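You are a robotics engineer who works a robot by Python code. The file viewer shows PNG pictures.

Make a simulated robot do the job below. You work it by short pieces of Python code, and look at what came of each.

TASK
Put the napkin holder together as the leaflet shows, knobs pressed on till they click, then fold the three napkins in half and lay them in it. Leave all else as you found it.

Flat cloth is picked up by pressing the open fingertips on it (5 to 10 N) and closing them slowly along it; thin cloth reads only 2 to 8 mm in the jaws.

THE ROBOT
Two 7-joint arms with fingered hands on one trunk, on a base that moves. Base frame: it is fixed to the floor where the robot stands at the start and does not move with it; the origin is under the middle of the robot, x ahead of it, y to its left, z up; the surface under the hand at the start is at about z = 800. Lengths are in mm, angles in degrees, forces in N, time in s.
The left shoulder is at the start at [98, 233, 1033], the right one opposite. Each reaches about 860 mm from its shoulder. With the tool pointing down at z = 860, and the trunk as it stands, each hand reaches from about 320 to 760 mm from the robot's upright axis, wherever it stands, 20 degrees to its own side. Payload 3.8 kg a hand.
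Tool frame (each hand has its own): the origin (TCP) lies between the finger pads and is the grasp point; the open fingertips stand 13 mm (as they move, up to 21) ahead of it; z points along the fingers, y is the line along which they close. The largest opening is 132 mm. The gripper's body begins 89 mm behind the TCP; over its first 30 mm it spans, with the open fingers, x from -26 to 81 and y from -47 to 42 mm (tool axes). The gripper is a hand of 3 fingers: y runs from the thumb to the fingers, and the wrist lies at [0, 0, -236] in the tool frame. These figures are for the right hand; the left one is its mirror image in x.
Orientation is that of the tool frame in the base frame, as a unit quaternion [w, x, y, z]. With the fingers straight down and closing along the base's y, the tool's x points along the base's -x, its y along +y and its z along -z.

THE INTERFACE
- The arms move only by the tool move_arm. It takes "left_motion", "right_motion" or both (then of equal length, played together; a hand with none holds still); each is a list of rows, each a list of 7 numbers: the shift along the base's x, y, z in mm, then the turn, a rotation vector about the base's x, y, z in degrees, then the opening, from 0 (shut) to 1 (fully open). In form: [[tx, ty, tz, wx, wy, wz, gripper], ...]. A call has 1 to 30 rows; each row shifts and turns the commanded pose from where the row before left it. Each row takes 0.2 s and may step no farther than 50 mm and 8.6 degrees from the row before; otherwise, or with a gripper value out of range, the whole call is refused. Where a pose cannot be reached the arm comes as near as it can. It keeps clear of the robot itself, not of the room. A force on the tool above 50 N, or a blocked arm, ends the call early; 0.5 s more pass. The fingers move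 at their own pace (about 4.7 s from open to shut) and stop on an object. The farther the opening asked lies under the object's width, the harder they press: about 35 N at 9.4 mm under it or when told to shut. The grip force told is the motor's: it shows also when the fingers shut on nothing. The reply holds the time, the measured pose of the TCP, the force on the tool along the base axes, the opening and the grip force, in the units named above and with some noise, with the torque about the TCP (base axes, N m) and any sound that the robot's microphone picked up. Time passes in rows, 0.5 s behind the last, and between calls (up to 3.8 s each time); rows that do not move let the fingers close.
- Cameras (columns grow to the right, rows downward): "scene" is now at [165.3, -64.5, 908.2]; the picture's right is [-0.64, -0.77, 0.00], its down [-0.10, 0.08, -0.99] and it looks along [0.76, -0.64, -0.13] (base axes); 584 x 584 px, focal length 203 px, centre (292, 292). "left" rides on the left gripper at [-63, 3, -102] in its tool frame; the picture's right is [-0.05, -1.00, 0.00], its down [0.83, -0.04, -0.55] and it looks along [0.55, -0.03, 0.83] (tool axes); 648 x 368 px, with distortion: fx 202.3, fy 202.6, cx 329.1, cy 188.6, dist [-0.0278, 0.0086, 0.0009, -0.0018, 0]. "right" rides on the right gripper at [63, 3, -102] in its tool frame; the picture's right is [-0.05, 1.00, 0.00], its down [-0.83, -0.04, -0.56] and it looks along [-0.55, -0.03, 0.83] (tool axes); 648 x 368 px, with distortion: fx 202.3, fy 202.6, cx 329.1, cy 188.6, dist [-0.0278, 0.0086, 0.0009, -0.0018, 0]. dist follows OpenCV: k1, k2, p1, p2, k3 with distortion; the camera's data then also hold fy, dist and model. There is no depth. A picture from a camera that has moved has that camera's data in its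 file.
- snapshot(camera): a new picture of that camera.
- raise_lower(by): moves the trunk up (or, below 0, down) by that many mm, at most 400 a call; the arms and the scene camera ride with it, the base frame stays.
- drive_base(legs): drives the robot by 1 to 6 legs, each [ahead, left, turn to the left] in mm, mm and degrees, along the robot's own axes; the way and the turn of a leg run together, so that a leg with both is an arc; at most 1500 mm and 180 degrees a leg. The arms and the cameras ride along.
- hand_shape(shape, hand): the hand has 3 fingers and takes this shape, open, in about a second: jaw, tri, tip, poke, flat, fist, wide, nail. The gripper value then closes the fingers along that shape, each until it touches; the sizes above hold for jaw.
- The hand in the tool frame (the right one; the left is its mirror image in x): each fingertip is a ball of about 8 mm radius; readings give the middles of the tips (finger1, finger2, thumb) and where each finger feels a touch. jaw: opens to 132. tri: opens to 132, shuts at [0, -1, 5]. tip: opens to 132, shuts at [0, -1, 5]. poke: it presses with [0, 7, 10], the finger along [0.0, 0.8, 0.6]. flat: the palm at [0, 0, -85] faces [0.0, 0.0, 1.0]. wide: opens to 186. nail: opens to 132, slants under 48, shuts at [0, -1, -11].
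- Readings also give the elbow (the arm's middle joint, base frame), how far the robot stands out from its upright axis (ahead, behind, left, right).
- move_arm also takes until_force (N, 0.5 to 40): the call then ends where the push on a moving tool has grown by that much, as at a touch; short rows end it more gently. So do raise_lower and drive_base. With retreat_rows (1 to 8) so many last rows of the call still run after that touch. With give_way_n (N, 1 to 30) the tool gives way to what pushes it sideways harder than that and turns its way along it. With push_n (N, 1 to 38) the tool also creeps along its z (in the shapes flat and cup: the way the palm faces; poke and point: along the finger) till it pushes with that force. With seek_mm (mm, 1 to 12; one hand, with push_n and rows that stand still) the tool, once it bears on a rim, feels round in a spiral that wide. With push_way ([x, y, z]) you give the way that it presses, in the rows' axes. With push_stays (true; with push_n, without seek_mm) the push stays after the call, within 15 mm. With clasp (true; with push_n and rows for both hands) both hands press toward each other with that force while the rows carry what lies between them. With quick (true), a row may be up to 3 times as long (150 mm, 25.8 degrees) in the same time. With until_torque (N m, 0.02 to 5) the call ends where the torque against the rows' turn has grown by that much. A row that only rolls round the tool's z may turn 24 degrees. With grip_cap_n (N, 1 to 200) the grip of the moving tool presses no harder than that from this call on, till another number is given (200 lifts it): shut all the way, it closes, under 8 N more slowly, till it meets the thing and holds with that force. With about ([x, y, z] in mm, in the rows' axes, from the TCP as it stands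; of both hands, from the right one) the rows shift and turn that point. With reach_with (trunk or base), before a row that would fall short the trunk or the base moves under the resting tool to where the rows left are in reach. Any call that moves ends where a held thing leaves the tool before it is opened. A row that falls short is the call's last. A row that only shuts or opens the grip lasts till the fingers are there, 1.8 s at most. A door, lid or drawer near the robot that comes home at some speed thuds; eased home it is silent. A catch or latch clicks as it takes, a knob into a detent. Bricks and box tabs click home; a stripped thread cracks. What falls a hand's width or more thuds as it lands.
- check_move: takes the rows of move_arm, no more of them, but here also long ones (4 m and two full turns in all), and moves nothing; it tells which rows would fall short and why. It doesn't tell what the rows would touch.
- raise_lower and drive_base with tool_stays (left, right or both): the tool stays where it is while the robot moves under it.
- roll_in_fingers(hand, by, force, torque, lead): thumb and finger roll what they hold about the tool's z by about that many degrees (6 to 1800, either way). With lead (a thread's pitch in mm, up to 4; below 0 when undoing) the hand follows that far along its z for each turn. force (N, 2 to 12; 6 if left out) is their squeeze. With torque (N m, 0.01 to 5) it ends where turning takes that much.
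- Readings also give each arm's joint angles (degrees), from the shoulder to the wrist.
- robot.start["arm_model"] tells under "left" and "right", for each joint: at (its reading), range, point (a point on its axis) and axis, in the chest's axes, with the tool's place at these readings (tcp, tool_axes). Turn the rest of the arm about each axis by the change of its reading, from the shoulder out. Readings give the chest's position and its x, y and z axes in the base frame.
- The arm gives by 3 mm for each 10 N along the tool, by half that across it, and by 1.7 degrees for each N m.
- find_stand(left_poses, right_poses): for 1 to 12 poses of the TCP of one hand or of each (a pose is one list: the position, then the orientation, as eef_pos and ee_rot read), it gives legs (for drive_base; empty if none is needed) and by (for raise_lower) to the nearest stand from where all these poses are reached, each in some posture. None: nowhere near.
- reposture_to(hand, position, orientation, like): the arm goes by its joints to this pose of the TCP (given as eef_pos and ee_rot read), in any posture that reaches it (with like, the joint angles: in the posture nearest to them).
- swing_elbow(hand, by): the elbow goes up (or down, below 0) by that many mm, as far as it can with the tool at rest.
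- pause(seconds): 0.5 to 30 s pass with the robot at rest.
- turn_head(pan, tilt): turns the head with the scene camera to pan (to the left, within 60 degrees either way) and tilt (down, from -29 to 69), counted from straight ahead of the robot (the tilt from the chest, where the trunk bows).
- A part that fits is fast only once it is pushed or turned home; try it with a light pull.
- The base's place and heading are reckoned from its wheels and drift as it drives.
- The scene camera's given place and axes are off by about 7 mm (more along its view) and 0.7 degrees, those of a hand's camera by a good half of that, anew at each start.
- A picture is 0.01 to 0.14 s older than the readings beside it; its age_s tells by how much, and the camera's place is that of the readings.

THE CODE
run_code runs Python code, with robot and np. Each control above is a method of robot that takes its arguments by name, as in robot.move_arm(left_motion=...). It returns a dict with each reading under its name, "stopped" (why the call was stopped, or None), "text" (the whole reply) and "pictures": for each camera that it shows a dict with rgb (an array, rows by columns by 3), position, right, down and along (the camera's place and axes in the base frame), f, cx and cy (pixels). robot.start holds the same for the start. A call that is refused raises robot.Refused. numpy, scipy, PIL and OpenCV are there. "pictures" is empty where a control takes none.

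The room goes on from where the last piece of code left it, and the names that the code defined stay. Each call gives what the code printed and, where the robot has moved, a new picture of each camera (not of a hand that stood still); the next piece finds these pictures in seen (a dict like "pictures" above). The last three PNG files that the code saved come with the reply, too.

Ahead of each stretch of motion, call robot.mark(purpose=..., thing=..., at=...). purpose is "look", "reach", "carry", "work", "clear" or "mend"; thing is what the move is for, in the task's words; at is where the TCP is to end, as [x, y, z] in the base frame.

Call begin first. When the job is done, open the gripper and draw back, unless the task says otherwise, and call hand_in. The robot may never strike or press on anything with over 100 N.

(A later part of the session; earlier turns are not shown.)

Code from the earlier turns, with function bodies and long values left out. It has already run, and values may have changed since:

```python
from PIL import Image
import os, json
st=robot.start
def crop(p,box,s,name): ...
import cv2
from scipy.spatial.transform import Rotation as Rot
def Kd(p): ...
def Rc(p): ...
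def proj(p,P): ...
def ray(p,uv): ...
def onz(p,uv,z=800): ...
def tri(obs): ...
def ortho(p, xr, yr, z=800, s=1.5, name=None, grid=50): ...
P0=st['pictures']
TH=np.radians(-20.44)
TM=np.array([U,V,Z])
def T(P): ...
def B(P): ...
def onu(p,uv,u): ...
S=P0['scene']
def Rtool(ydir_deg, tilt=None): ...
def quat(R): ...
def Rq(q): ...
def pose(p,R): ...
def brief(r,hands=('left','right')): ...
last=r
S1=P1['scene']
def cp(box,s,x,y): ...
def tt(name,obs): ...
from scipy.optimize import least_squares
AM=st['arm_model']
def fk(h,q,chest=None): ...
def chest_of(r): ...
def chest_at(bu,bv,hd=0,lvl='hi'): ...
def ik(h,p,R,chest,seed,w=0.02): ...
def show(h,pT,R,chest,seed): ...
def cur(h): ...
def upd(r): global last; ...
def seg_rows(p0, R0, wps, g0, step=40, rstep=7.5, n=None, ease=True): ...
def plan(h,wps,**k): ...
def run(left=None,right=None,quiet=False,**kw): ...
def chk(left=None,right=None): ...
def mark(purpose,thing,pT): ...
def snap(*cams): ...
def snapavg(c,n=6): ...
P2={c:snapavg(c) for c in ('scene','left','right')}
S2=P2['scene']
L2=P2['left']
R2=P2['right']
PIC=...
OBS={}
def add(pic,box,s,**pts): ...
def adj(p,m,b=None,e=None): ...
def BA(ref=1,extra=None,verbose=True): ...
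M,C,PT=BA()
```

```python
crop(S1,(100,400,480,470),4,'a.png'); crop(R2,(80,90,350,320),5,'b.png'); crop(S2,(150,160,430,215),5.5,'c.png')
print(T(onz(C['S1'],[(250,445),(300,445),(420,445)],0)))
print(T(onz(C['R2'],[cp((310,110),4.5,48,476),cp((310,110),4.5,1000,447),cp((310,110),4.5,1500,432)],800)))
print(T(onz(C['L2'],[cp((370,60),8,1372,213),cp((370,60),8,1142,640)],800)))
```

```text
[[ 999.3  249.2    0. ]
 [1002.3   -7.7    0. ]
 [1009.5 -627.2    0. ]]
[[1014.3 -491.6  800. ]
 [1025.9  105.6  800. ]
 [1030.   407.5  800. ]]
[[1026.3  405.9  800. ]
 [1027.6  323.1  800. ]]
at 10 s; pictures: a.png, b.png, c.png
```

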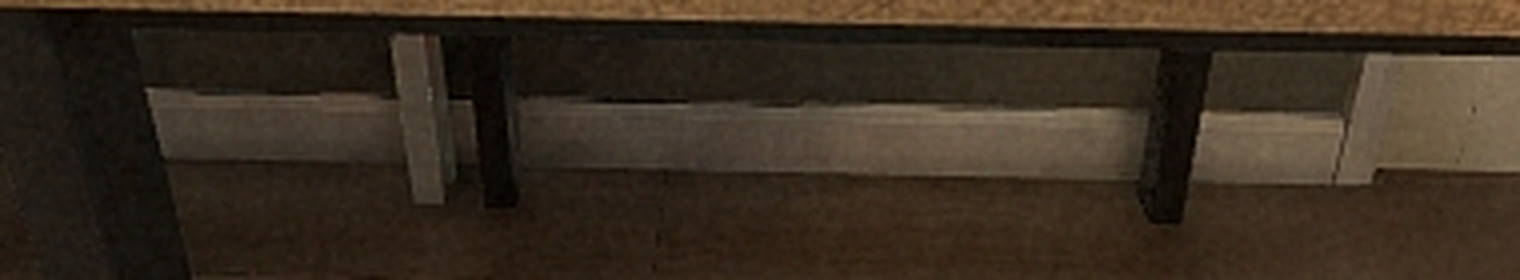

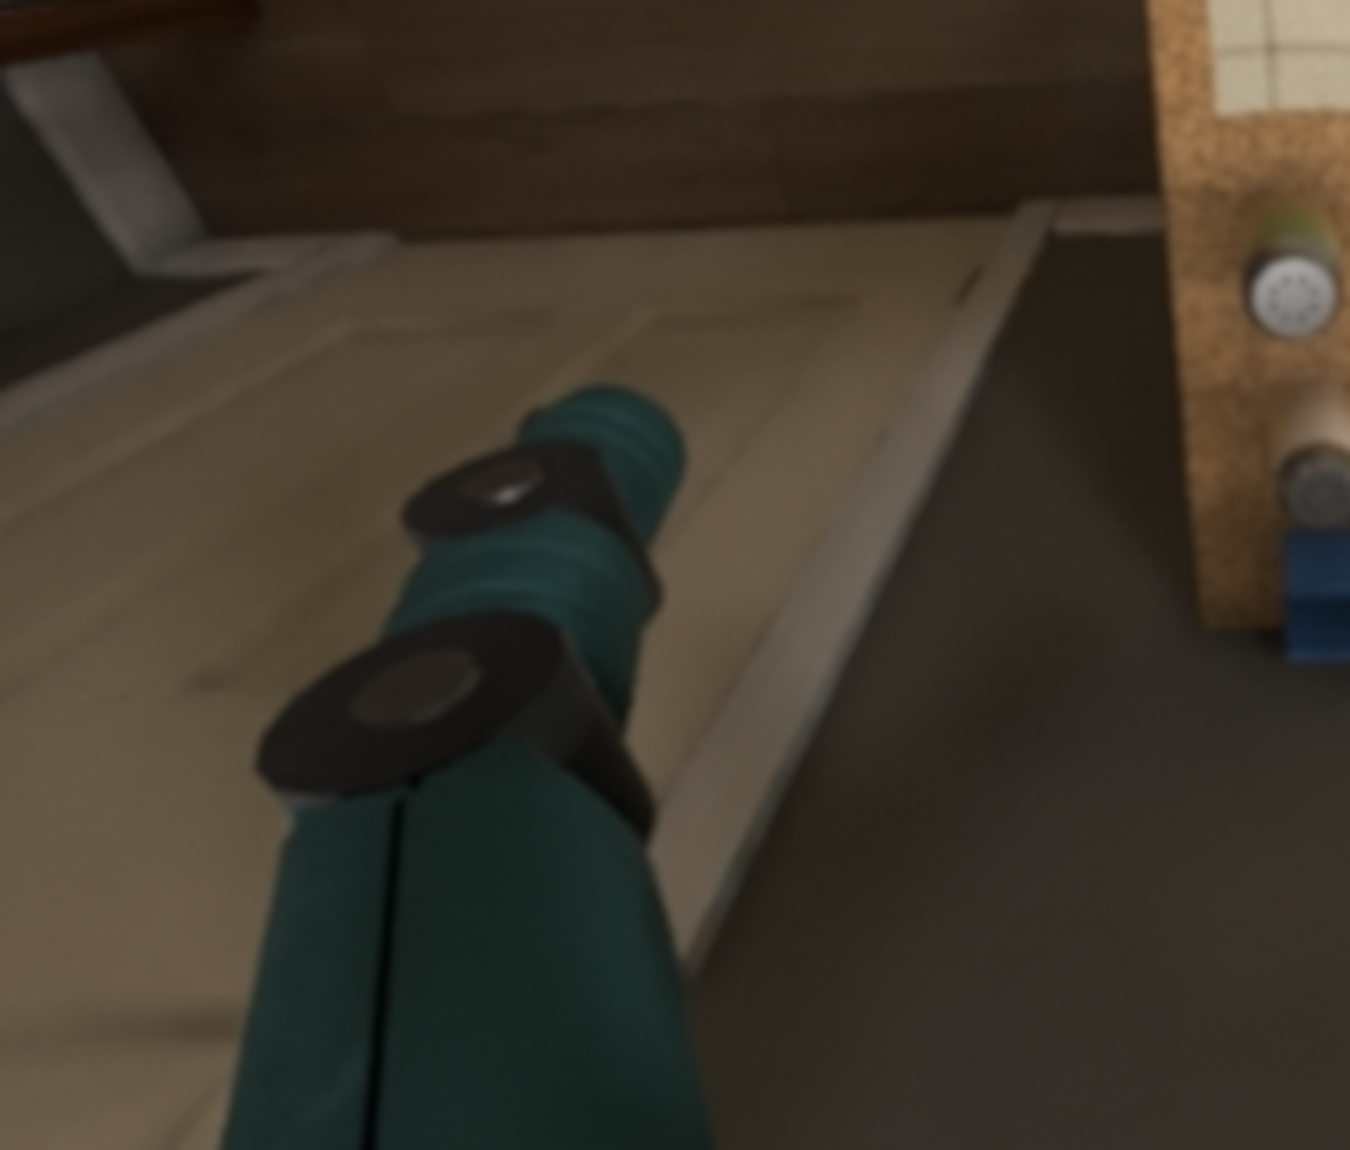

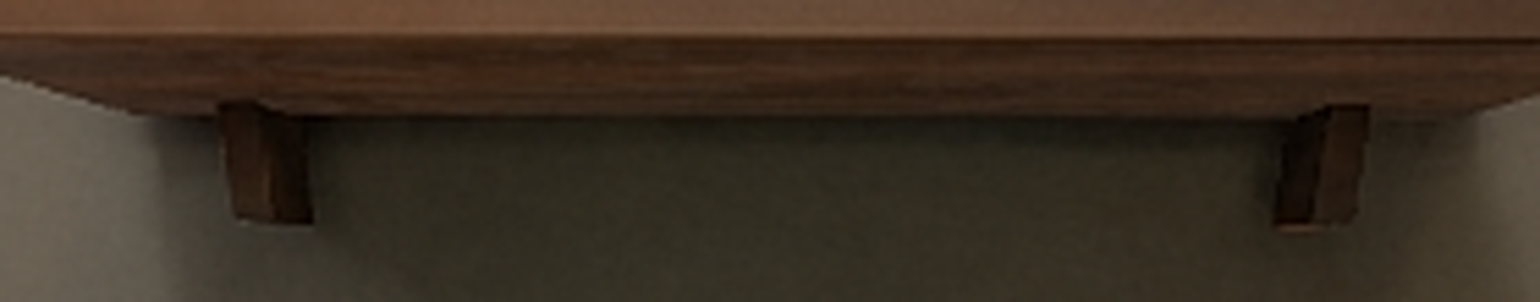

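```python
bx=(100,400)
print('S1 foot',T(onz(C['S1'],[cp(bx,4,*q) for q in [(170,160),(700,171),(1100,180),(1335,184),(1372,185),(1450,171)]],0)))
bx=(80,90)
print('R2 foot',T(onz(C['R2'],[cp(bx,5,*q) for q in [(1150,197),(1020,201),(1000,213),(400,240),(210,235)]],0)))
# door frame edge as vertical line: two views
for uv in [(1052,232),(695,975)]:
    r_=ray(C['R2'],cp(bx,5,*uv))[0]; print('dir',T(r_*1000),T(C['R2']['position']))
    for u in (1010,1020,1030,1040,1050): print(u,T(onu(C['R2'],cp(bx,5,*uv),u)))
bx=(150,160)
print('shelf underside',T(onz(C['S2'],[cp(bx,5.5,*q) for q in [(137,114),(700,116),(1475,113),(220,102),(262,102),(1328,105),(1370,105)]],1100.8)))
print('bracket bottom',T(onu(C['S2'],[cp(bx,5.5,*q) for q in [(237,217),(273,222),(1315,222),(1355,222)]],975)))
```

```text
S1 foot [[1021.9  822.8    0. ]
 [1015.3  124.7    0. ]
 [1009.4 -392.8    0. ]
 [1007.7 -694.1    0. ]
 [1007.  -741.     0. ]
 [1026.8 -856.6    0. ]]
R2 foot [[ 1005.7  -585.2     0. ]
 [ 1001.5  -745.1     0. ]
 [ 1014.8  -772.4     0. ]
 [ 1001.9 -1537.6     0. ]
 [  980.5 -1776.1     0. ]]
dir [ 301.4 -200.6 -932.2] [ 643.2 -446.3 1234.7]
1010 [1010.  -690.5  100.4]
1020 [1020.  -697.1   69.5]
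1030 [1030.  -703.8   38.5]
1040 [1040.  -710.4    7.6]
1050 [1050.  -717.1  -23.3]
dir [ 738.8 -486.5 -466.3] [ 643.2 -446.3 1234.7]
1010 [1010.  -687.8 1003.2]
1020 [1020.  -694.4  996.9]
1030 [1030.  -701.   990.6]
1040 [1040.  -707.6  984.3]
1050 [1050.  -714.2  978. ]
shelf underside [[1024.2  211.7 1100.8]
 [1022.1   -8.  1100.8]
 [1006.4 -299.5 1100.8]
 [ 996.9  166.3 1100.8]
 [ 996.4  150.7 1100.8]
 [ 991.3 -237.6 1100.8]
 [ 990.9 -252.6 1100.8]]
bracket bottom [[ 975.   156.5 1060.7]
 [ 975.   143.8 1059.1]
 [ 975.  -232.4 1060.9]
 [ 975.  -246.8 1061. ]]
at 10 s; pictures: none, as the robot has not moved
```

```python
fs=sorted(os.listdir('pics')); print([f for f in fs if 'left' in f])
import glob
for f in sorted(glob.glob('pics/*_left.json')):
    j=json.load(open(f)); print(f,j.get('position'))
def chest_rel(bu,bv,hd=0):
    Rz=Rot.from_euler('z',TH+np.radians(hd)).as_matrix()
    return B([bu,bv,0])+Rz@np.array([13.7,2.2,1147.2]), np.array([[0.9572,0,-0.2895],[0,1,0],[0.2895,0,0.9572]])@Rz.T
for bu,bv in ((327,-40),(365,0)):
    ch=chest_rel(bu,bv); print(bu,bv)
    sd=[80,70,10,60,-80,90,40]
    show('right',[910,-345,845],Rtool(180,[8,0,0]),ch,sd)
    show('right',[949,-302,845],Rtool(180,[20,0,0]),ch,sd)
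    show('right',[989,-370,845],Rtool(180,[0,-12,0]),ch,sd)
    show('right',[799,239,850],Rtool(180,[20,0,0]),ch,sd)
    sd=[80,70,-10,60,-80,90,-40]
    show('left',[964,292,850],Rtool(180),ch,sd)
    show('left',[964,292,915],Rtool(180),ch,sd)
    show('left',[850,385,850],Rtool(270),ch,sd)
```

```text
['000_left.json', '000_left.png', '001_left.json', '001_left.png', '007_left.json', '007_left.png', '011_left.json', '011_left.png', '013_left.json', '013_left.png', '016_left.json', '016_left.png', '020_left.json', '020_left.png', '022_left.json', '022_left.png', '029_left.json', '029_left.png', '030_left.json', '030_left.png', '031_left.json', '031_left.png', '032_left.json', '032_left.png', '033_left.json', '033_left.png', '034_left.json', '034_left.png']
pics/000_left.json [579.4, -22.5, 1068.7]
pics/001_left.json [579.4, -22.5, 1068.7]
pics/007_left.json [579.4, -22.5, 1068.7]
pics/011_left.json [579.6, -22.6, 1188.1]
pics/013_left.json [579.6, -22.6, 1188.1]
pics/016_left.json [385.4, 462.6, 1132.6]
pics/020_left.json [812.6, 148.7, 1132.7]
pics/022_left.json [812.6, 148.7, 1132.7]
pics/029_left.json [812.6, 148.7, 1132.7]
pics/030_left.json [812.6, 148.7, 1132.7]
pics/031_left.json [812.6, 148.7, 1132.7]
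pics/032_left.json [812.6, 148.7, 1132.7]
pics/033_left.json [812.6, 148.7, 1132.7]
pics/034_left.json [812.6, 148.7, 1132.7]
327 -40
right [910, -345, 845] err 0.0 [  67.   51.  -32.   70. -109.   97.   23.] elbow [ 625. -462. 1043.] wrist [ 910. -378. 1079.]
right [949, -302, 845] err 0.0 [  73.   44.  -29.   53. -105.   93.   14.] elbow [ 653. -420. 1044.] wrist [ 949. -383. 1067.]
right [989, -370, 845] err 0.0 [  73.   48.  -36.   59. -120.   85.   18.] elbow [ 649. -435. 1055.] wrist [ 940. -370. 1076.]
right [799, 239, 850] err 0.0 [  94.  -12.  -45.   39. -121.   78.   61.] elbow [ 638.  -94. 1063.] wrist [ 799.  158. 1072.]
left [964, 292, 850] err 0.0 [  80.   45.  -41.   48. -115.   94.   13.] elbow [ 668.  335. 1076.] wrist [ 964.  292. 1086.]
left [964, 292, 915] err 0.0 [  85.   47.  -40.   50. -114.  101.   15.] elbow [ 672.  340. 1106.] wrist [ 964.  292. 1151.]
left [850, 385, 850] err 0.0 [  52.   58.  -15.   81. -118.  105.  106.] elbow [ 563.  438. 1021.] wrist [ 850.  385. 1086.]
365 0
right [910, -345, 845] err 0.0 [  60.   59.  -29.   79. -106.   97.   23.] elbow [ 626. -462. 1041.] wrist [ 910. -378. 1079.]
right [949, -302, 845] err 0.0 [  64.   51.  -26.   65. -101.   94.   16.] elbow [ 655. -427. 1033.] wrist [ 949. -383. 1067.]
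right [989, -370, 845] err 0.0 [  66.   55.  -33.   70. -118.   86.   19.] elbow [ 651. -441. 1048.] wrist [ 940. -370. 1076.]
right [799, 239, 850] err 0.0 [  84.   -2.  -50.   67. -122.   85.   74.] elbow [ 692. -116. 1019.] wrist [ 799.  158. 1072.]
left [964, 292, 850] err 0.0 [  73.   48.  -39.   67. -115.   99.   26.] elbow [ 687.  399. 1054.] wrist [ 964.  292. 1086.]
left [964, 292, 915] err 0.0 [  79.   50.  -38.   69. -111.  105.   28.] elbow [ 694.  402. 1086.] wrist [ 964.  292. 1151.]
left [850, 385, 850] err 0.0 [  45.   52.   -6.   95. -124.  114.  112.] elbow [583. 465. 978.] wrist [ 850.  385. 1086.]
at 10 s; pictures: none, as the robot has not moved
```

```python
YAW=-1.1
def RT(ydeg,tilt=(0,0,0)):
    # orientation in the holder's axes (table frame turned by YAW)
    return Rot.from_euler('z',YAW,degrees=True).as_matrix()@Rtool(ydeg,list(tilt))
Rs=RT(180,[8,0,0])
rows=plan('right',[([880,-385,960],Rs,0.2),([908,-352,895],Rs,0.2)],n=16); chk(right=rows)
mark('reach','end board',[909,-345,845])
r=run(right=rows); print(r['right_fingertips'])
```

```text
right hand would fall short: row 14, 15, 16 (row 14: joint 1, 2 at its end (1 is at the shoulder); short by 21.0 mm and 2.0 degrees; another posture of the arm reaches the last pose; with reach_with the robot looks for a place from which the rows are in reach)
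right fingertips at the last pose, as now bent (base frame): [[654.0, -630.0, 888.0], [663.0, -608.0, 891.0], [797.0, -674.0, 891.0]]
t 13.2 stopped None base [292.0, -152.1, -20.5] chest [301.3, -153.0, 1148.0] out [620.0, 280.0, 610.0, 510.0] travel [-443.0, 39.0]
right T [ 876.6 -383.   957. ] F [-0.2  0.2 -0.6] tq [-0.03, -0.01, 0.0] w 27.4 g 0.1 j [-66.8, 146.8, 75.0, 65.8, -58.4, 75.8, 17.6] el [ 585.1 -473.4 1238.9]
  > right hand out of reach, approached as far as the arm can: row 14 (row 14: joint 1, 2 at its end (1 is at the shoulder); short by 21.0 mm and 2.0 degrees)
  > right joints allow a turn about the tool's z of: [150.0, -190.0]
[[12.4, 21.0, 4.4], [-12.3, 20.4, 4.7], [-0.1, -22.2, 4.0]]
at 13 s; pictures: scene, right
```

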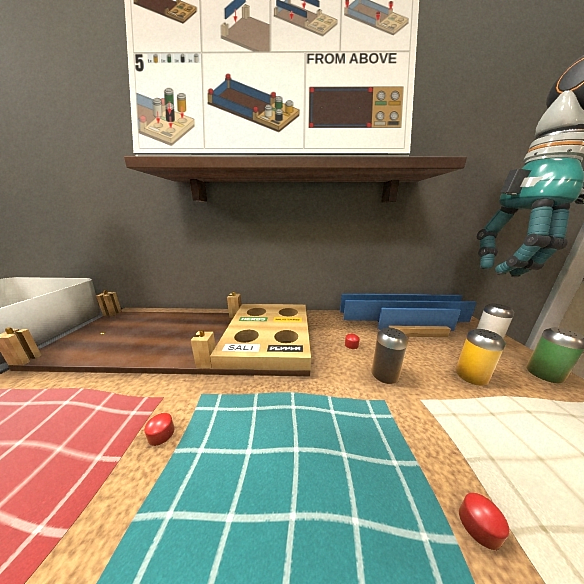

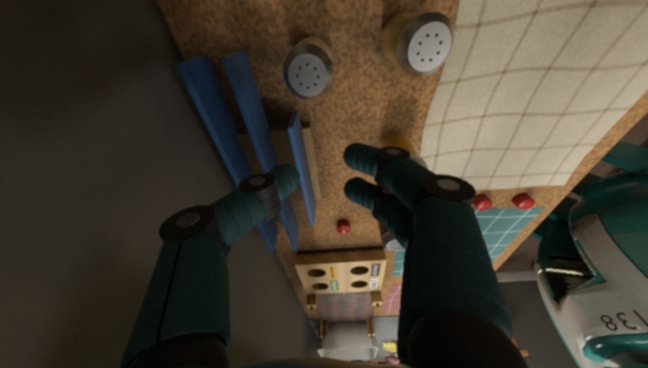

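```python
def corr(p,c): return adj(p,M[c])
R3=snapavg('right');S3=snapavg('scene')
crop(R3,(130,30,520,368),3.5,'a.png'); crop(S3,(455,60,584,300),5,'b.png')
q=np.array(last['right_joint angles']);ch=chest_of(last);p,R=cur('right')
def selfmotion(h,q,p,R,ch,dirn,n=25,d=6):
    out=[];rg=np.array(AM[h]['range']);prev=None
    def F(q):
        pp,RR,_=fk(h,q,ch);return np.r_[pp-p,200*Rot.from_matrix(RR@R.T).as_rotvec()]
    for i in range(n):
        J=np.array([(F(q+e*1e-3)-F(q))/1e-3 for e in np.eye(7)]).T
        nv=np.linalg.svd(J)[2][-1]
        if prev is None: nv*=np.sign(nv[0])*dirn
        elif nv@prev<0: nv=-nv
        prev=nv;q=q+nv*d
        for k in range(3): q=q-np.linalg.pinv(J)@F(q)
        out.append(q); print(np.round(q),np.round(T(fk(h,q,ch)[2][3])))
    return out
o=selfmotion('right',q,p,R,ch,1,n=20,d=12)
```

```text
[-62. 148.  66.  66. -53.  73.  16.] [ 586. -466. 1252.]
[-57. 149.  58.  66. -47.  70.  13.] [ 588. -458. 1264.]
[-53. 151.  49.  66. -41.  68.  11.] [ 589. -448. 1275.]
[-49. 154.  41.  66. -34.  66.   8.] [ 592. -436. 1286.]
[-46. 156.  33.  67. -27.  64.   4.] [ 594. -423. 1296.]
[-44. 159.  26.  67. -19.  62.   0.] [ 598. -408. 1304.]
[-42. 163.  19.  67. -12.  61.  -4.] [ 601. -392. 1310.]
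[-41. 166.  12.  67.  -4.  61.  -9.] [ 605. -375. 1315.]
[-40. 170.   6.  67.   5.  61. -13.] [ 610. -358. 1317.]
[-40. 174.  -0.  67.  13.  61. -18.] [ 614. -340. 1317.]
[-40. 178.  -7.  67.  21.  63. -23.] [ 619. -322. 1315.]
[-41. 182. -13.  67.  29.  65. -27.] [ 624. -304. 1310.]
[-42. 186. -19.  67.  37.  67. -31.] [ 629. -286. 1303.]
[-44. 190. -26.  67.  45.  70. -35.] [ 634. -269. 1292.]
[-46. 193. -32.  67.  53.  73. -38.] [ 639. -254. 1280.]
[-49. 197. -39.  66.  60.  77. -41.] [ 643. -241. 1265.]
[-52. 200. -46.  66.  68.  81. -43.] [ 647. -230. 1248.]
[-55. 203. -53.  66.  75.  86. -44.] [ 651. -221. 1230.]
[-59. 205. -61.  66.  82.  90. -45.] [ 654. -215. 1211.]
[-63. 207. -68.  66.  88.  95. -46.] [ 656. -212. 1191.]
at 13 s; pictures: a.png, b.png
```

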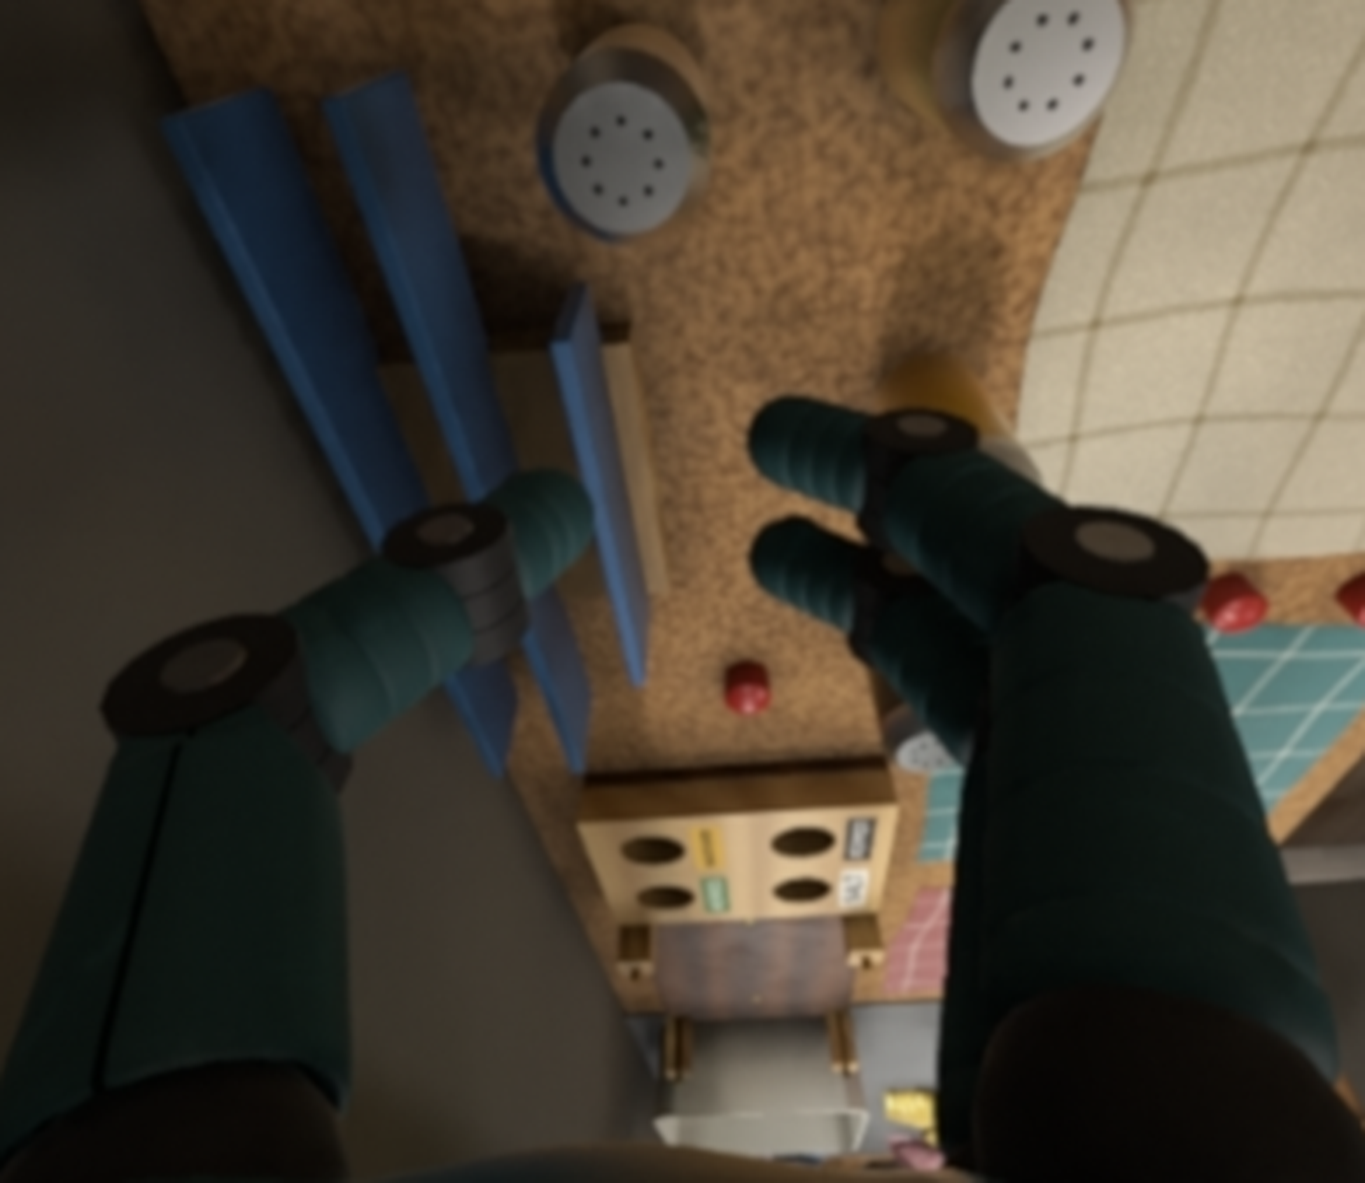

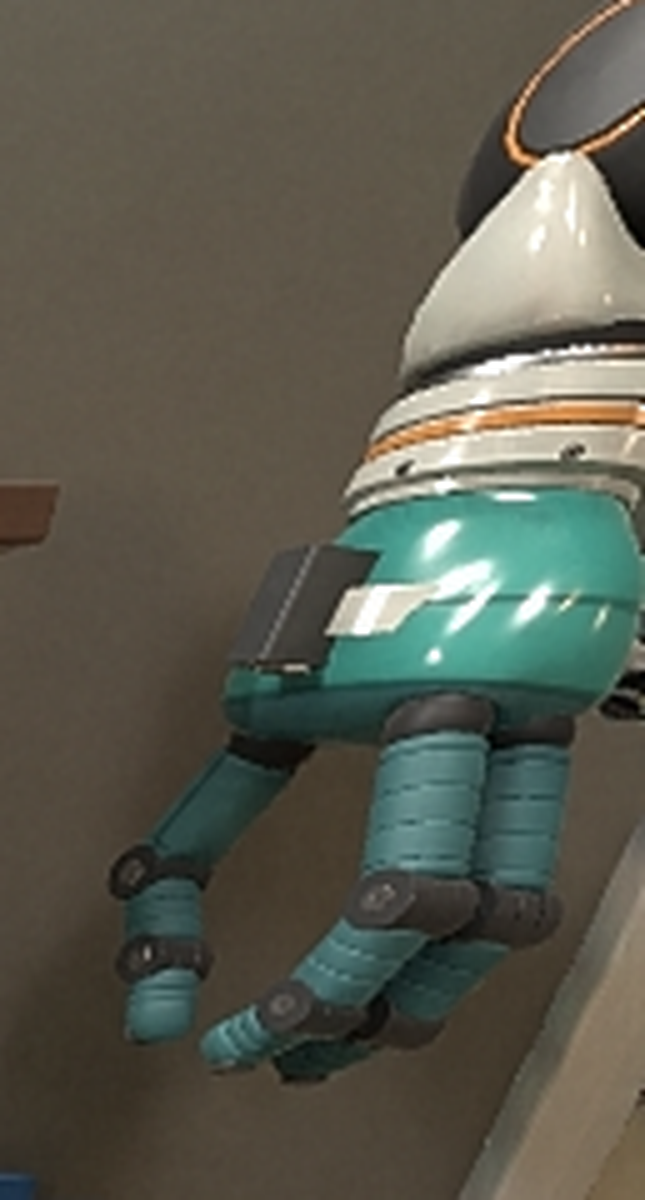

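```python
q0=np.array(last['right_joint angles'])
qt=show('right',[908,-352,895],Rs,ch,[67,55,-32,70,-109,97,23])
for f in np.linspace(0,1,9):
    pp,RR,pts=fk('right',q0+(qt-q0)*f,ch); print(round(f,2),T(pp),T(pts[5]),T(pts[3]))
def manifold(h,q,p,R,ch,dirn,n=60,d=6):
    out=[];rg=np.array(AM[h]['range']);prev=None
    def F(q):
        pp,RR,_=fk(h,q,ch);return np.r_[pp-p,200*Rot.from_matrix(RR@R.T).as_rotvec()]
    for i in range(n):
        J=np.array([(F(q+e*1e-3)-F(q))/1e-3 for e in np.eye(7)]).T
        nv=np.linalg.svd(J)[2][-1]
        if prev is None: nv*=np.sign(nv[0])*dirn
        elif nv@prev<0: nv=-nv
        prev=nv;q=q+nv*d
        for k in range(2): q=q-np.linalg.pinv(J)@F(q)
        if (q<rg[:,0]-1).any() or (q>rg[:,1]+1).any(): break
        out.append(np.r_[q,T(fk(h,q,ch)[2][3])])
    return np.array(out)
for pT in ([800,-420,960],[750,-450,960],[700,-450,960],[750,-520,960],[700,-550,960],[650,-500,960],[780,-560,960]):
    q=q0.copy()
    for f in np.linspace(0.2,1,5): q,e=ik('right',p+(B(pT)-p)*f,R,ch,q)
    print(pT,np.round(q),round(e,1))
    for dn in (1,-1):
        m=manifold('right',q,B(pT),R,ch,dn,n=40,d=8)
        if len(m): print('   ',dn,len(m),np.round(m[len(m)//2]).tolist(),np.round(m[-1]).tolist())
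```

```text
right [908, -352, 895] err 0.0 [  71.   54.  -31.   70. -107.  101.   24.] elbow [ 626. -466. 1067.] wrist [ 907. -385. 1129.]
0.0 [ 876.5 -383.1  957. ] [ 874.6 -415.1 1191.2] [ 585.2 -473.  1239.4]
0.12 [ 862.1 -517.7 1050. ] [ 827.1 -506.1 1283.5] [ 528.1 -509.2 1283.9]
0.25 [ 808.1 -629.  1099.2] [ 758.6 -595.4 1327.9] [ 466.4 -545.1 1289.3]
0.38 [ 748.7 -701.7 1086.4] [ 697.3 -669.8 1315. ] [ 419.2 -576.2 1257.5]
0.5 [ 718.5 -723.5 1023.9] [ 671.6 -713.2 1255.4] [ 402.  -596.2 1199.8]
0.62 [ 733.5 -689.5  945.1] [ 696.2 -710.5 1177.6] [ 422.3 -598.6 1134.3]
0.75 [ 785.9 -605.3  885.7] [ 764.  -652.1 1116.4] [ 476.3 -578.5 1081. ]
0.88 [ 852.1 -486.1  867.9] [ 846.9 -539.2 1098.2] [ 550.9 -533.8 1056. ]
1.0 [ 908. -352.  895.] [ 907.3 -384.9 1129.1] [ 626.3 -466.4 1067.4]
[800, -420, 960] [-64. 130.  73.  87. -63.  73.  22.] 0.0
    1 10 [-39.0, 137.0, 38.0, 88.0, -47.0, 63.0, 15.0, 523.0, -503.0, 1301.0] [-29.0, 146.0, 18.0, 88.0, -30.0, 56.0, 4.0, 535.0, -464.0, 1336.0]
[750, -450, 960] [-64. 120.  73.  96. -65.  74.  22.] 0.0
    1 14 [-26.0, 128.0, 26.0, 98.0, -52.0, 64.0, 15.0, 474.0, -535.0, 1301.0] [-16.0, 145.0, 0.0, 99.0, -26.0, 51.0, -3.0, 500.0, -469.0, 1361.0]
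[700, -450, 960] [-63. 112.  74. 108. -68.  74.  26.] 0.0
    1 20 [-2.0, 114.0, 11.0, 111.0, -63.0, 71.0, 24.0, 422.0, -573.0, 1265.0] [-3.0, 147.0, -13.0, 111.0, -25.0, 46.0, -5.0, 468.0, -464.0, 1384.0]
[750, -520, 960] [-66. 118.  72.  86. -63.  76.   9.] 0.0
    1 16 [-24.0, 126.0, 19.0, 88.0, -47.0, 66.0, 2.0, 467.0, -541.0, 1297.0] [-20.0, 148.0, -9.0, 89.0, -13.0, 54.0, -21.0, 512.0, -464.0, 1356.0]
[700, -550, 960] [-66. 109.  72.  93. -66.  77.   7.] 0.0
    1 17 [-13.0, 105.0, 24.0, 95.0, -68.0, 82.0, 9.0, 400.0, -591.0, 1222.0] [20.0, 76.0, 21.0, 97.0, -94.0, 113.0, 14.0, 425.0, -591.0, 1073.0]
[650, -500, 960] [-64. 100.  74. 111. -70.  77.  18.] 0.0
    1 13 [-22.0, 94.0, 42.0, 112.0, -76.0, 89.0, 22.0, 358.0, -602.0, 1180.0] [9.0, 74.0, 31.0, 114.0, -89.0, 114.0, 26.0, 386.0, -594.0, 1063.0]
[780, -560, 960] [-66. 124.  68.  71. -58.  77.  -1.] 0.0
    1 13 [-39.0, 132.0, 26.0, 72.0, -39.0, 69.0, -10.0, 502.0, -526.0, 1289.0] [-32.0, 147.0, -3.0, 72.0, -9.0, 62.0, -26.0, 538.0, -471.0, 1325.0]
at 13 s; pictures: none, as the robot has not moved
```

```python
for a_,b_ in (([700,-540,980],[760,-480,980]),([700,-540,980],[700,-540,980]),([700,-500,980],[740,-480,980]),([750,-520,980],[780,-480,980])):
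    q=q0.copy()
    for f in np.linspace(0.2,1,5): q,e=ik('right',p+(B(a_)-p)*f,R,ch,q)
    qb,e=ik('right',B(b_),R,ch,np.array([25,85,5,90,-90,100,20.]))
    print(a_,b_,np.round(q),np.round(qb),e)
    print('   ',[np.round(T(fk('right',q+(qb-q)*f,ch)[0])).tolist() for f in (.25,.5,.75)])
    rows=plan('right',[(b_,Rs,0.2),([908,-352,895],Rs,0.2)])
    qq=qb
    for pT in np.linspace(b_,[908,-352,895],6)[1:]: qq,e=ik('right',B(pT),Rs,ch,qq)
    print('   end',np.round(qq))
chk(right=plan('right',[([700,-540,980],Rs,0.2)]))
```

```text
[700, -540, 980] [760, -480, 980] [-64. 108.  74.  94. -66.  81.   9.] [ 43.  80.  -4.  96. -89. 108.  25.] 0.0056005593273511485
    [[682.0, -575.0, 997.0], [683.0, -577.0, 986.0], [712.0, -542.0, 971.0]]
   end [  70.   52.  -28.   70. -109.  103.   24.]
[700, -540, 980] [700, -540, 980] [-64. 108.  74.  94. -66.  81.   9.] [ 17.  85.  19.  98. -85. 106.  17.] 0.005641367171286057
    [[682.0, -569.0, 999.0], [671.0, -580.0, 998.0], [677.0, -570.0, 988.0]]
   end [  69.   51.  -25.   70. -112.  105.   23.]
[700, -500, 980] [740, -480, 980] [-62. 109.  75. 100. -67.  80.  17.] [ 36.  83.   0. 100. -85. 106.  26.] 0.0037539451663784664
    [[687.0, -539.0, 997.0], [684.0, -549.0, 992.0], [703.0, -527.0, 979.0]]
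   end [  70.   52.  -29.   70. -109.  103.   24.]
[750, -520, 980] [780, -480, 980] [-64. 117.  74.  86. -63.  80.  10.] [ 48.  77.  -7.  92. -92. 110.  24.] 0.00718016901891616
    [[715.0, -587.0, 1019.0], [697.0, -604.0, 1006.0], [723.0, -565.0, 977.0]]
   end [  70.   52.  -27.   70. -110.  103.   23.]
every row is in reach
right fingertips at the last pose, as now bent (base frame): [[444.0, -753.0, 973.0], [453.0, -731.0, 977.0], [488.0, -758.0, 976.0]]
at 13 s; pictures: scene
```

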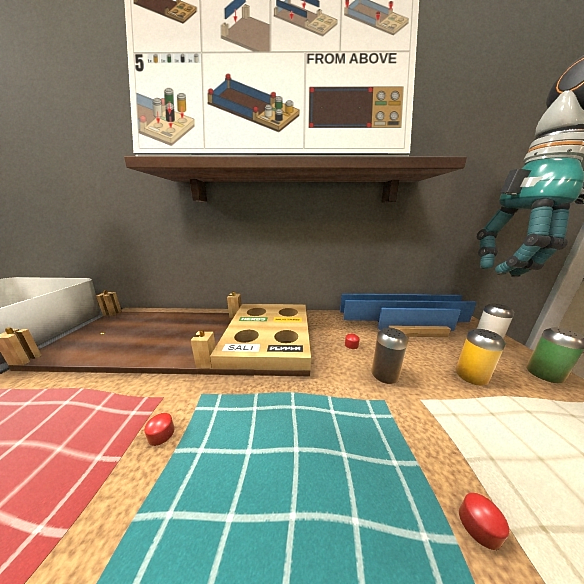

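```python
mark('mend','end board',[780,-480,980])
run(right=plan('right',[([735,-510,980],Rs,0.2)],step=45))
r=upd(robot.reposture_to(hand='right',position=[float(x) for x in B([780,-480,980])],orientation=quat(Rs),like=[48,77,-7,92,-92,110,24])); brief(r,('right',))
rows=plan('right',[([880,-385,950],Rs,0.2),([908,-352,895],Rs,0.2)]); chk(right=rows)
```

```text
t 14.8 stopped None base [292.0, -152.1, -20.5] chest [301.8, -153.4, 1147.6] out [480.0, 280.0, 610.0, 600.0] travel [-443.0, 39.0]
right T [ 736.1 -510.1  979.9] F [-0.2  0.2 -0.4] tq [-0.02, -0.02, -0.02] w 27.4 g 0.0 j [-44.9, 115.6, 54.2, 91.4, -61.6, 77.9, 10.0] el [ 439.4 -569.5 1258. ]
  > right joints allow a turn about the tool's z of: [160.0, -180.0]
t 18.5 stopped None base [292.0, -152.1, -20.5] chest [300.8, -152.8, 1149.5] out [520.0, 280.0, 610.0, 600.0] travel [-443.0, 39.0]
right T [ 779.9 -480.4  980. ] F [-0.   0.1 -0.3] tq [0.0, 0.0, 0.0] w 27.4 g 0.1 j [49.8, 81.0, -13.1, 91.3, -87.7, 105.7, 22.0] el [ 501.5 -575.2 1123. ]
every row is in reach
right fingertips at the last pose, as now bent (base frame): [[705.0, -649.0, 888.0], [713.0, -627.0, 892.0], [749.0, -654.0, 891.0]]
at 18 s; pictures: scene, right
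```

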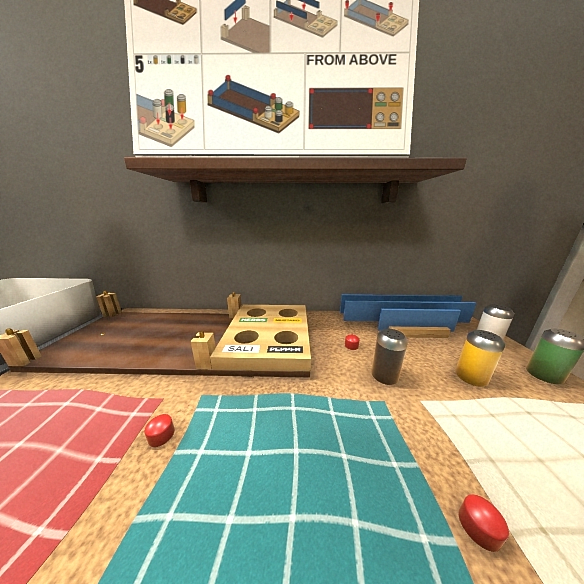

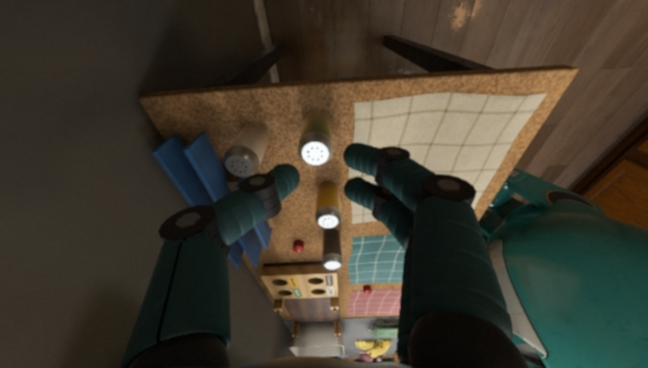

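```python
R4=snapavg('right')
def ok(left=None,right=None):
    t=robot.check_move(**{h+'_motion':x for h,x in (('left',left),('right',right)) if x})['text']
    if 'fall short' in t: print(t); raise RuntimeError('short')
def go(left=None,right=None,**kw):
    ok(left and left[:30],right and right[:30]); return run(left=left,right=right,**kw)
mark('reach','end board',[909,-345,845])
r=go(right=rows)
R5=snapavg('right');S5=snapavg('scene')
def overlay(p,pts,box,s,name,lines=()):
    im=np.array(Image.fromarray(p['rgb']).crop(box).resize((int((box[2]-box[0])*s),int((box[3]-box[1])*s)),Image.LANCZOS))
    f=lambda P:(proj(p,B(P))+.5-np.array(box[:2]))*s
    for k,P_ in (pts.items() if isinstance(pts,dict) else [('',x) for x in pts]):
        uv=f(P_)
        if abs(uv).max()<1e4:
            cv2.drawMarker(im,tuple(int(round(x)) for x in uv),(0,255,0),0,9,1); cv2.putText(im,k,(int(uv[0])+5,int(uv[1])-5),0,.4,(0,255,0),1)
    for ln in lines:
        ln=np.array(ln,float); d_=np.concatenate([np.linspace(ln[i],ln[i+1],8) for i in range(len(ln)-1)]); uv=f(d_); uv=uv[abs(uv).max(1)<1e4]
        if len(uv)>1: cv2.polylines(im,[np.round(uv*8).astype(np.int32)],False,(255,0,255),1,cv2.LINE_AA,3)
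    Image.fromarray(im).save(name)
overlay(corr(R5,'right'),PT,(150,20,500,368),3.5,'a.png')
```

```text
t 20.3 stopped None base [292.0, -152.1, -20.5] chest [302.0, -153.3, 1147.0] out [650.0, 280.0, 610.0, 510.0] travel [-443.0, 39.0]
right T [ 908.2 -350.8  895. ] F [-0.3 -0.  -0.2] tq [0.0, -0.05, -0.01] w 27.4 g 0.0 j [74.0, 56.7, -38.8, 70.7, -101.2, 97.4, 25.5] el [ 627.1 -473.8 1082.9]
  > right joints allow a turn about the tool's z of: [150.0, -190.0]
at 20 s; pictures: scene, right, a.png
```

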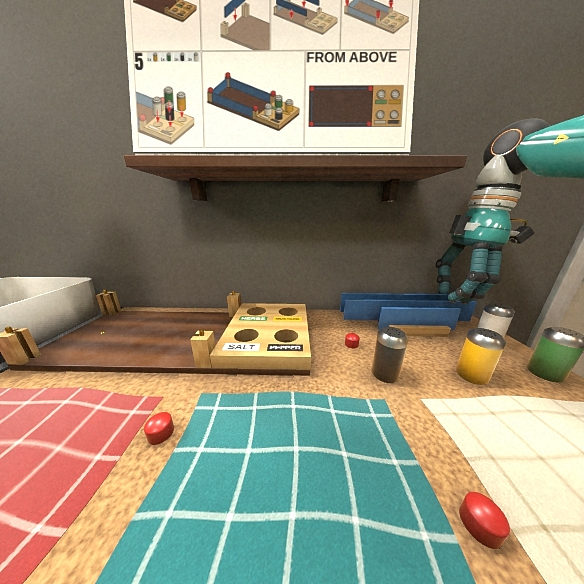

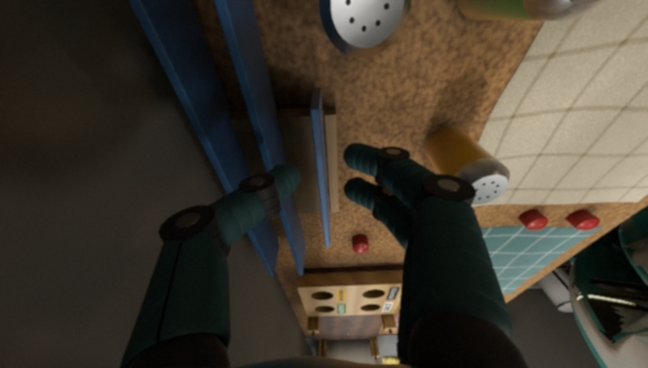

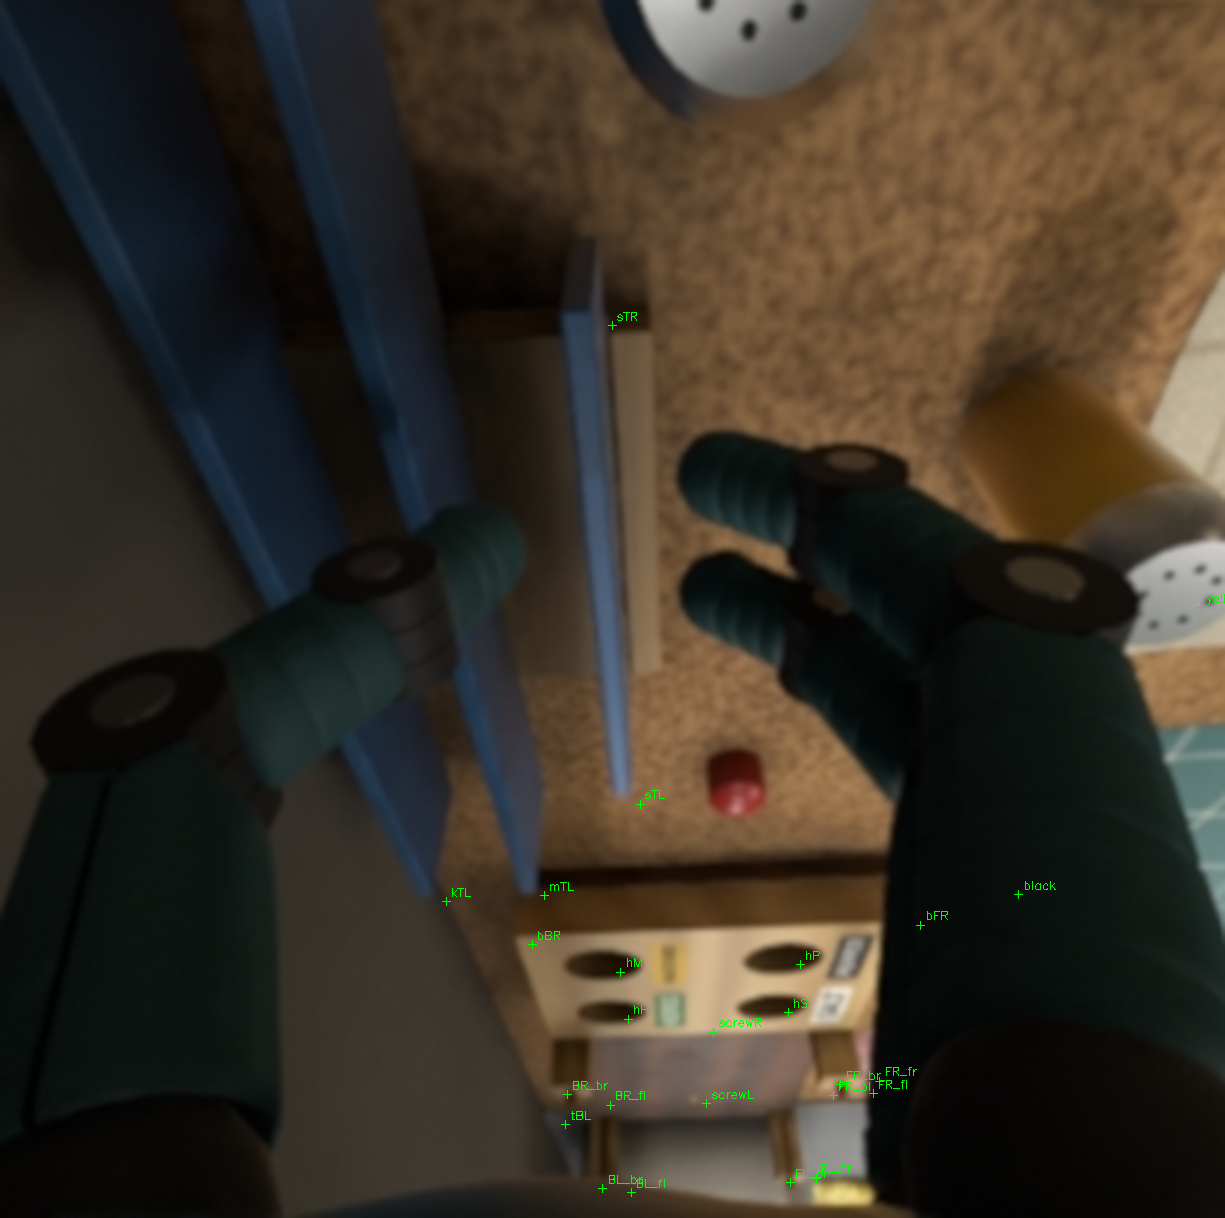

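```python
def tool_cam(h):
    sg=1 if h=='right' else -1
    p0=P0[h]; R=Rq(st[h+'_ee_rot']); 
    return dict(p0,position=R.T@(p0['position']-st[h+'_eef_pos']),right=R.T@p0['right'],down=R.T@p0['down'],along=R.T@p0['along'])
def sphere_outline(p,c,r):
    dv=c-p['position'];D=np.linalg.norm(dv);dv=dv/D;e1=np.cross(dv,[.3,.5,.8]);e1/=np.linalg.norm(e1);e2=np.cross(dv,e1);a_=np.linspace(0,2*np.pi,60)
    rr=r*np.sqrt(1-(r/D)**2); return proj(p,c-dv*r*r/D+rr*(np.outer(np.cos(a_),e1)+np.outer(np.sin(a_),e2)))
def draw_tips(p,h,box,s,name,tips=None,pose=None):
    im=np.array(Image.fromarray(p['rgb']).crop(box).resize((int((box[2]-box[0])*s),int((box[3]-box[1])*s)),Image.LANCZOS))
    im=(255*(im/255.)**0.7).astype(np.uint8)
    pp,RR=pose or cur(h)
    for t in (tips or last[h+'_fingertips']):
        uv=(sphere_outline(p,pp+RR@np.array(t),8)+.5-np.array(box[:2]))*s
        cv2.polylines(im,[np.round(uv*8).astype(np.int32)],True,(255,0,255),1,cv2.LINE_AA,3)
    Image.fromarray(im).save(name)
draw_tips(R5,'right',(250,130,400,220),9,'a.png')
crop(R4,(130,50,590,368),3,'b.png')
print(last['right_fingertips'])
```

```text
[[12.4, 21.0, 4.4], [-12.3, 20.4, 4.7], [-0.1, -22.2, 4.0]]
at 20 s; pictures: a.png, b.png
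```

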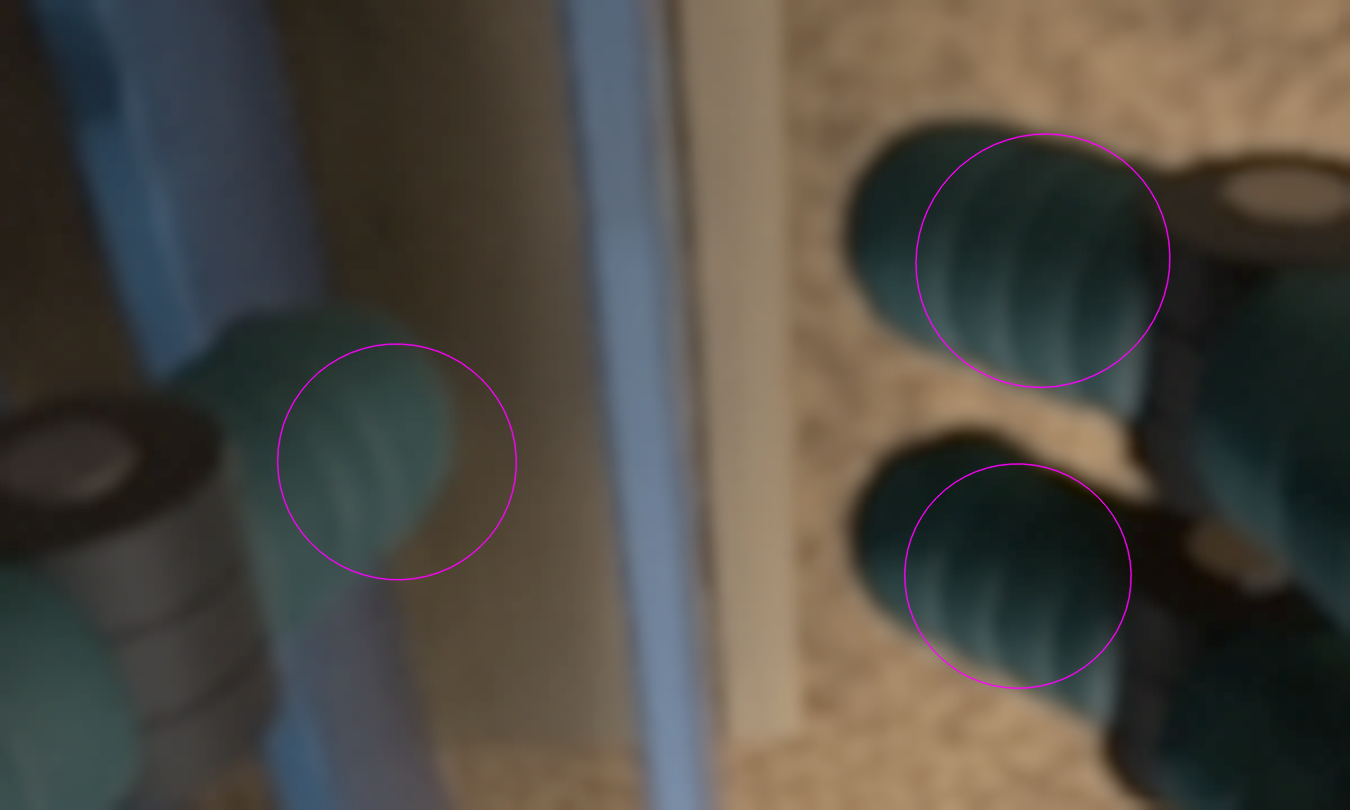

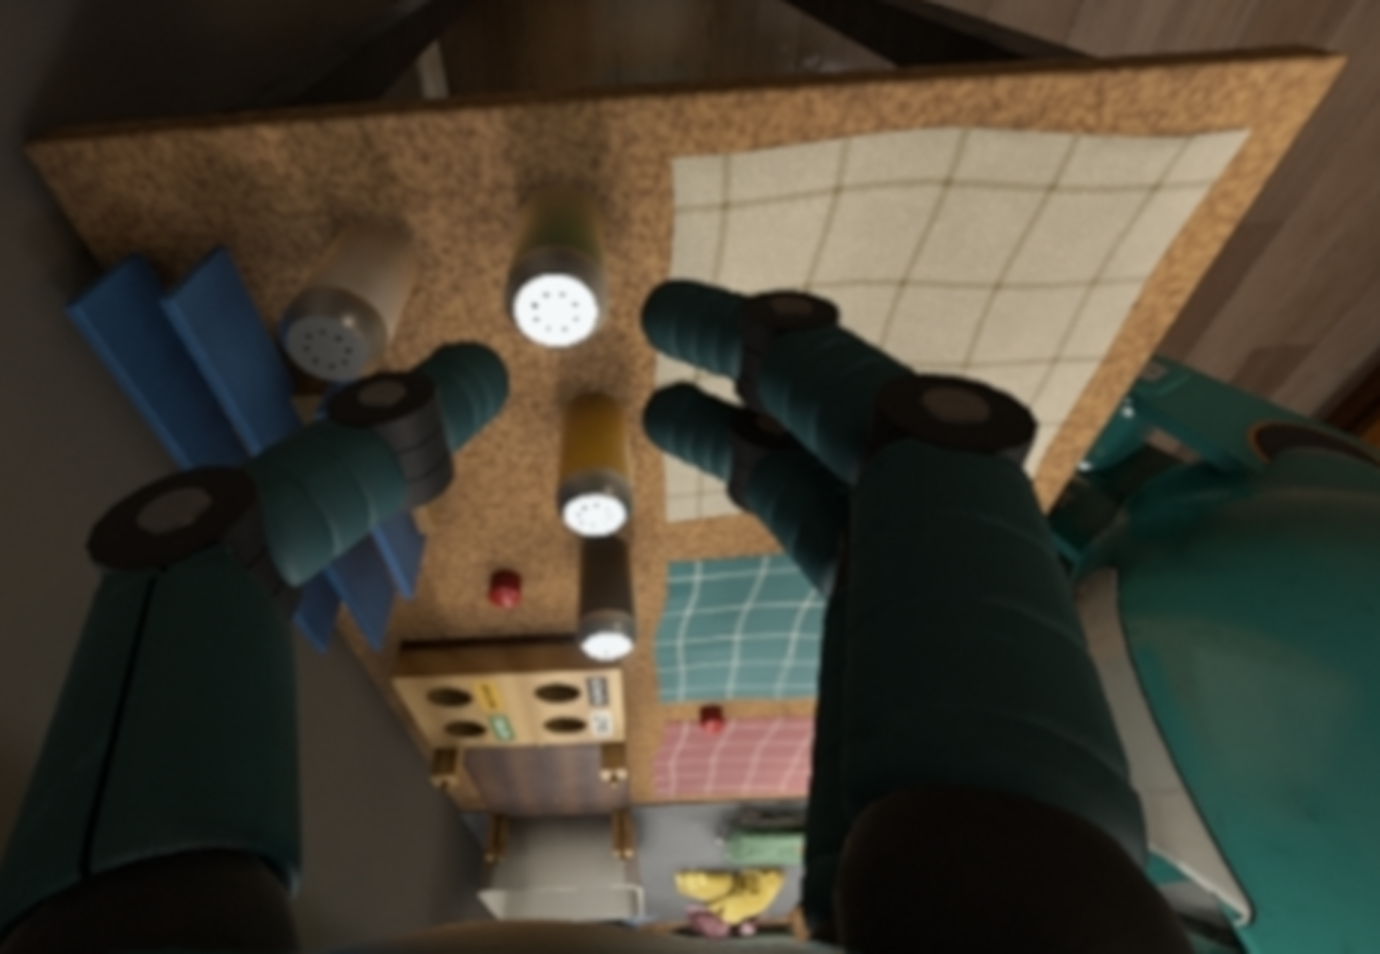

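```python
TC={h:tool_cam(h) for h in ('left','right')}
for h,p_,nm in (('right',R2,'a.png'),('left',L2,'b.png')):
    draw_tips(dict(TC[h],rgb=p_['rgb']),h,(165,125,485,225),5,nm,tips=st[h+'_fingertips'],pose=(np.zeros(3),np.eye(3)))
    print(h,TC[h]['position'],[((proj(TC[h],np.array(t))+.5-np.array([165,125]))*5).round().tolist() for t in st[h+'_fingertips']])
```

```text
right [  62.69224928    2.69741643 -101.48357416] [[1462.0, 150.0], [1413.0, 318.0], [222.0, 301.0]]
left [ -62.83209108    2.1599658  -102.09124781] [[180.0, 142.0], [225.0, 313.0], [1419.0, 284.0]]
at 20 s; pictures: a.png, b.png
```

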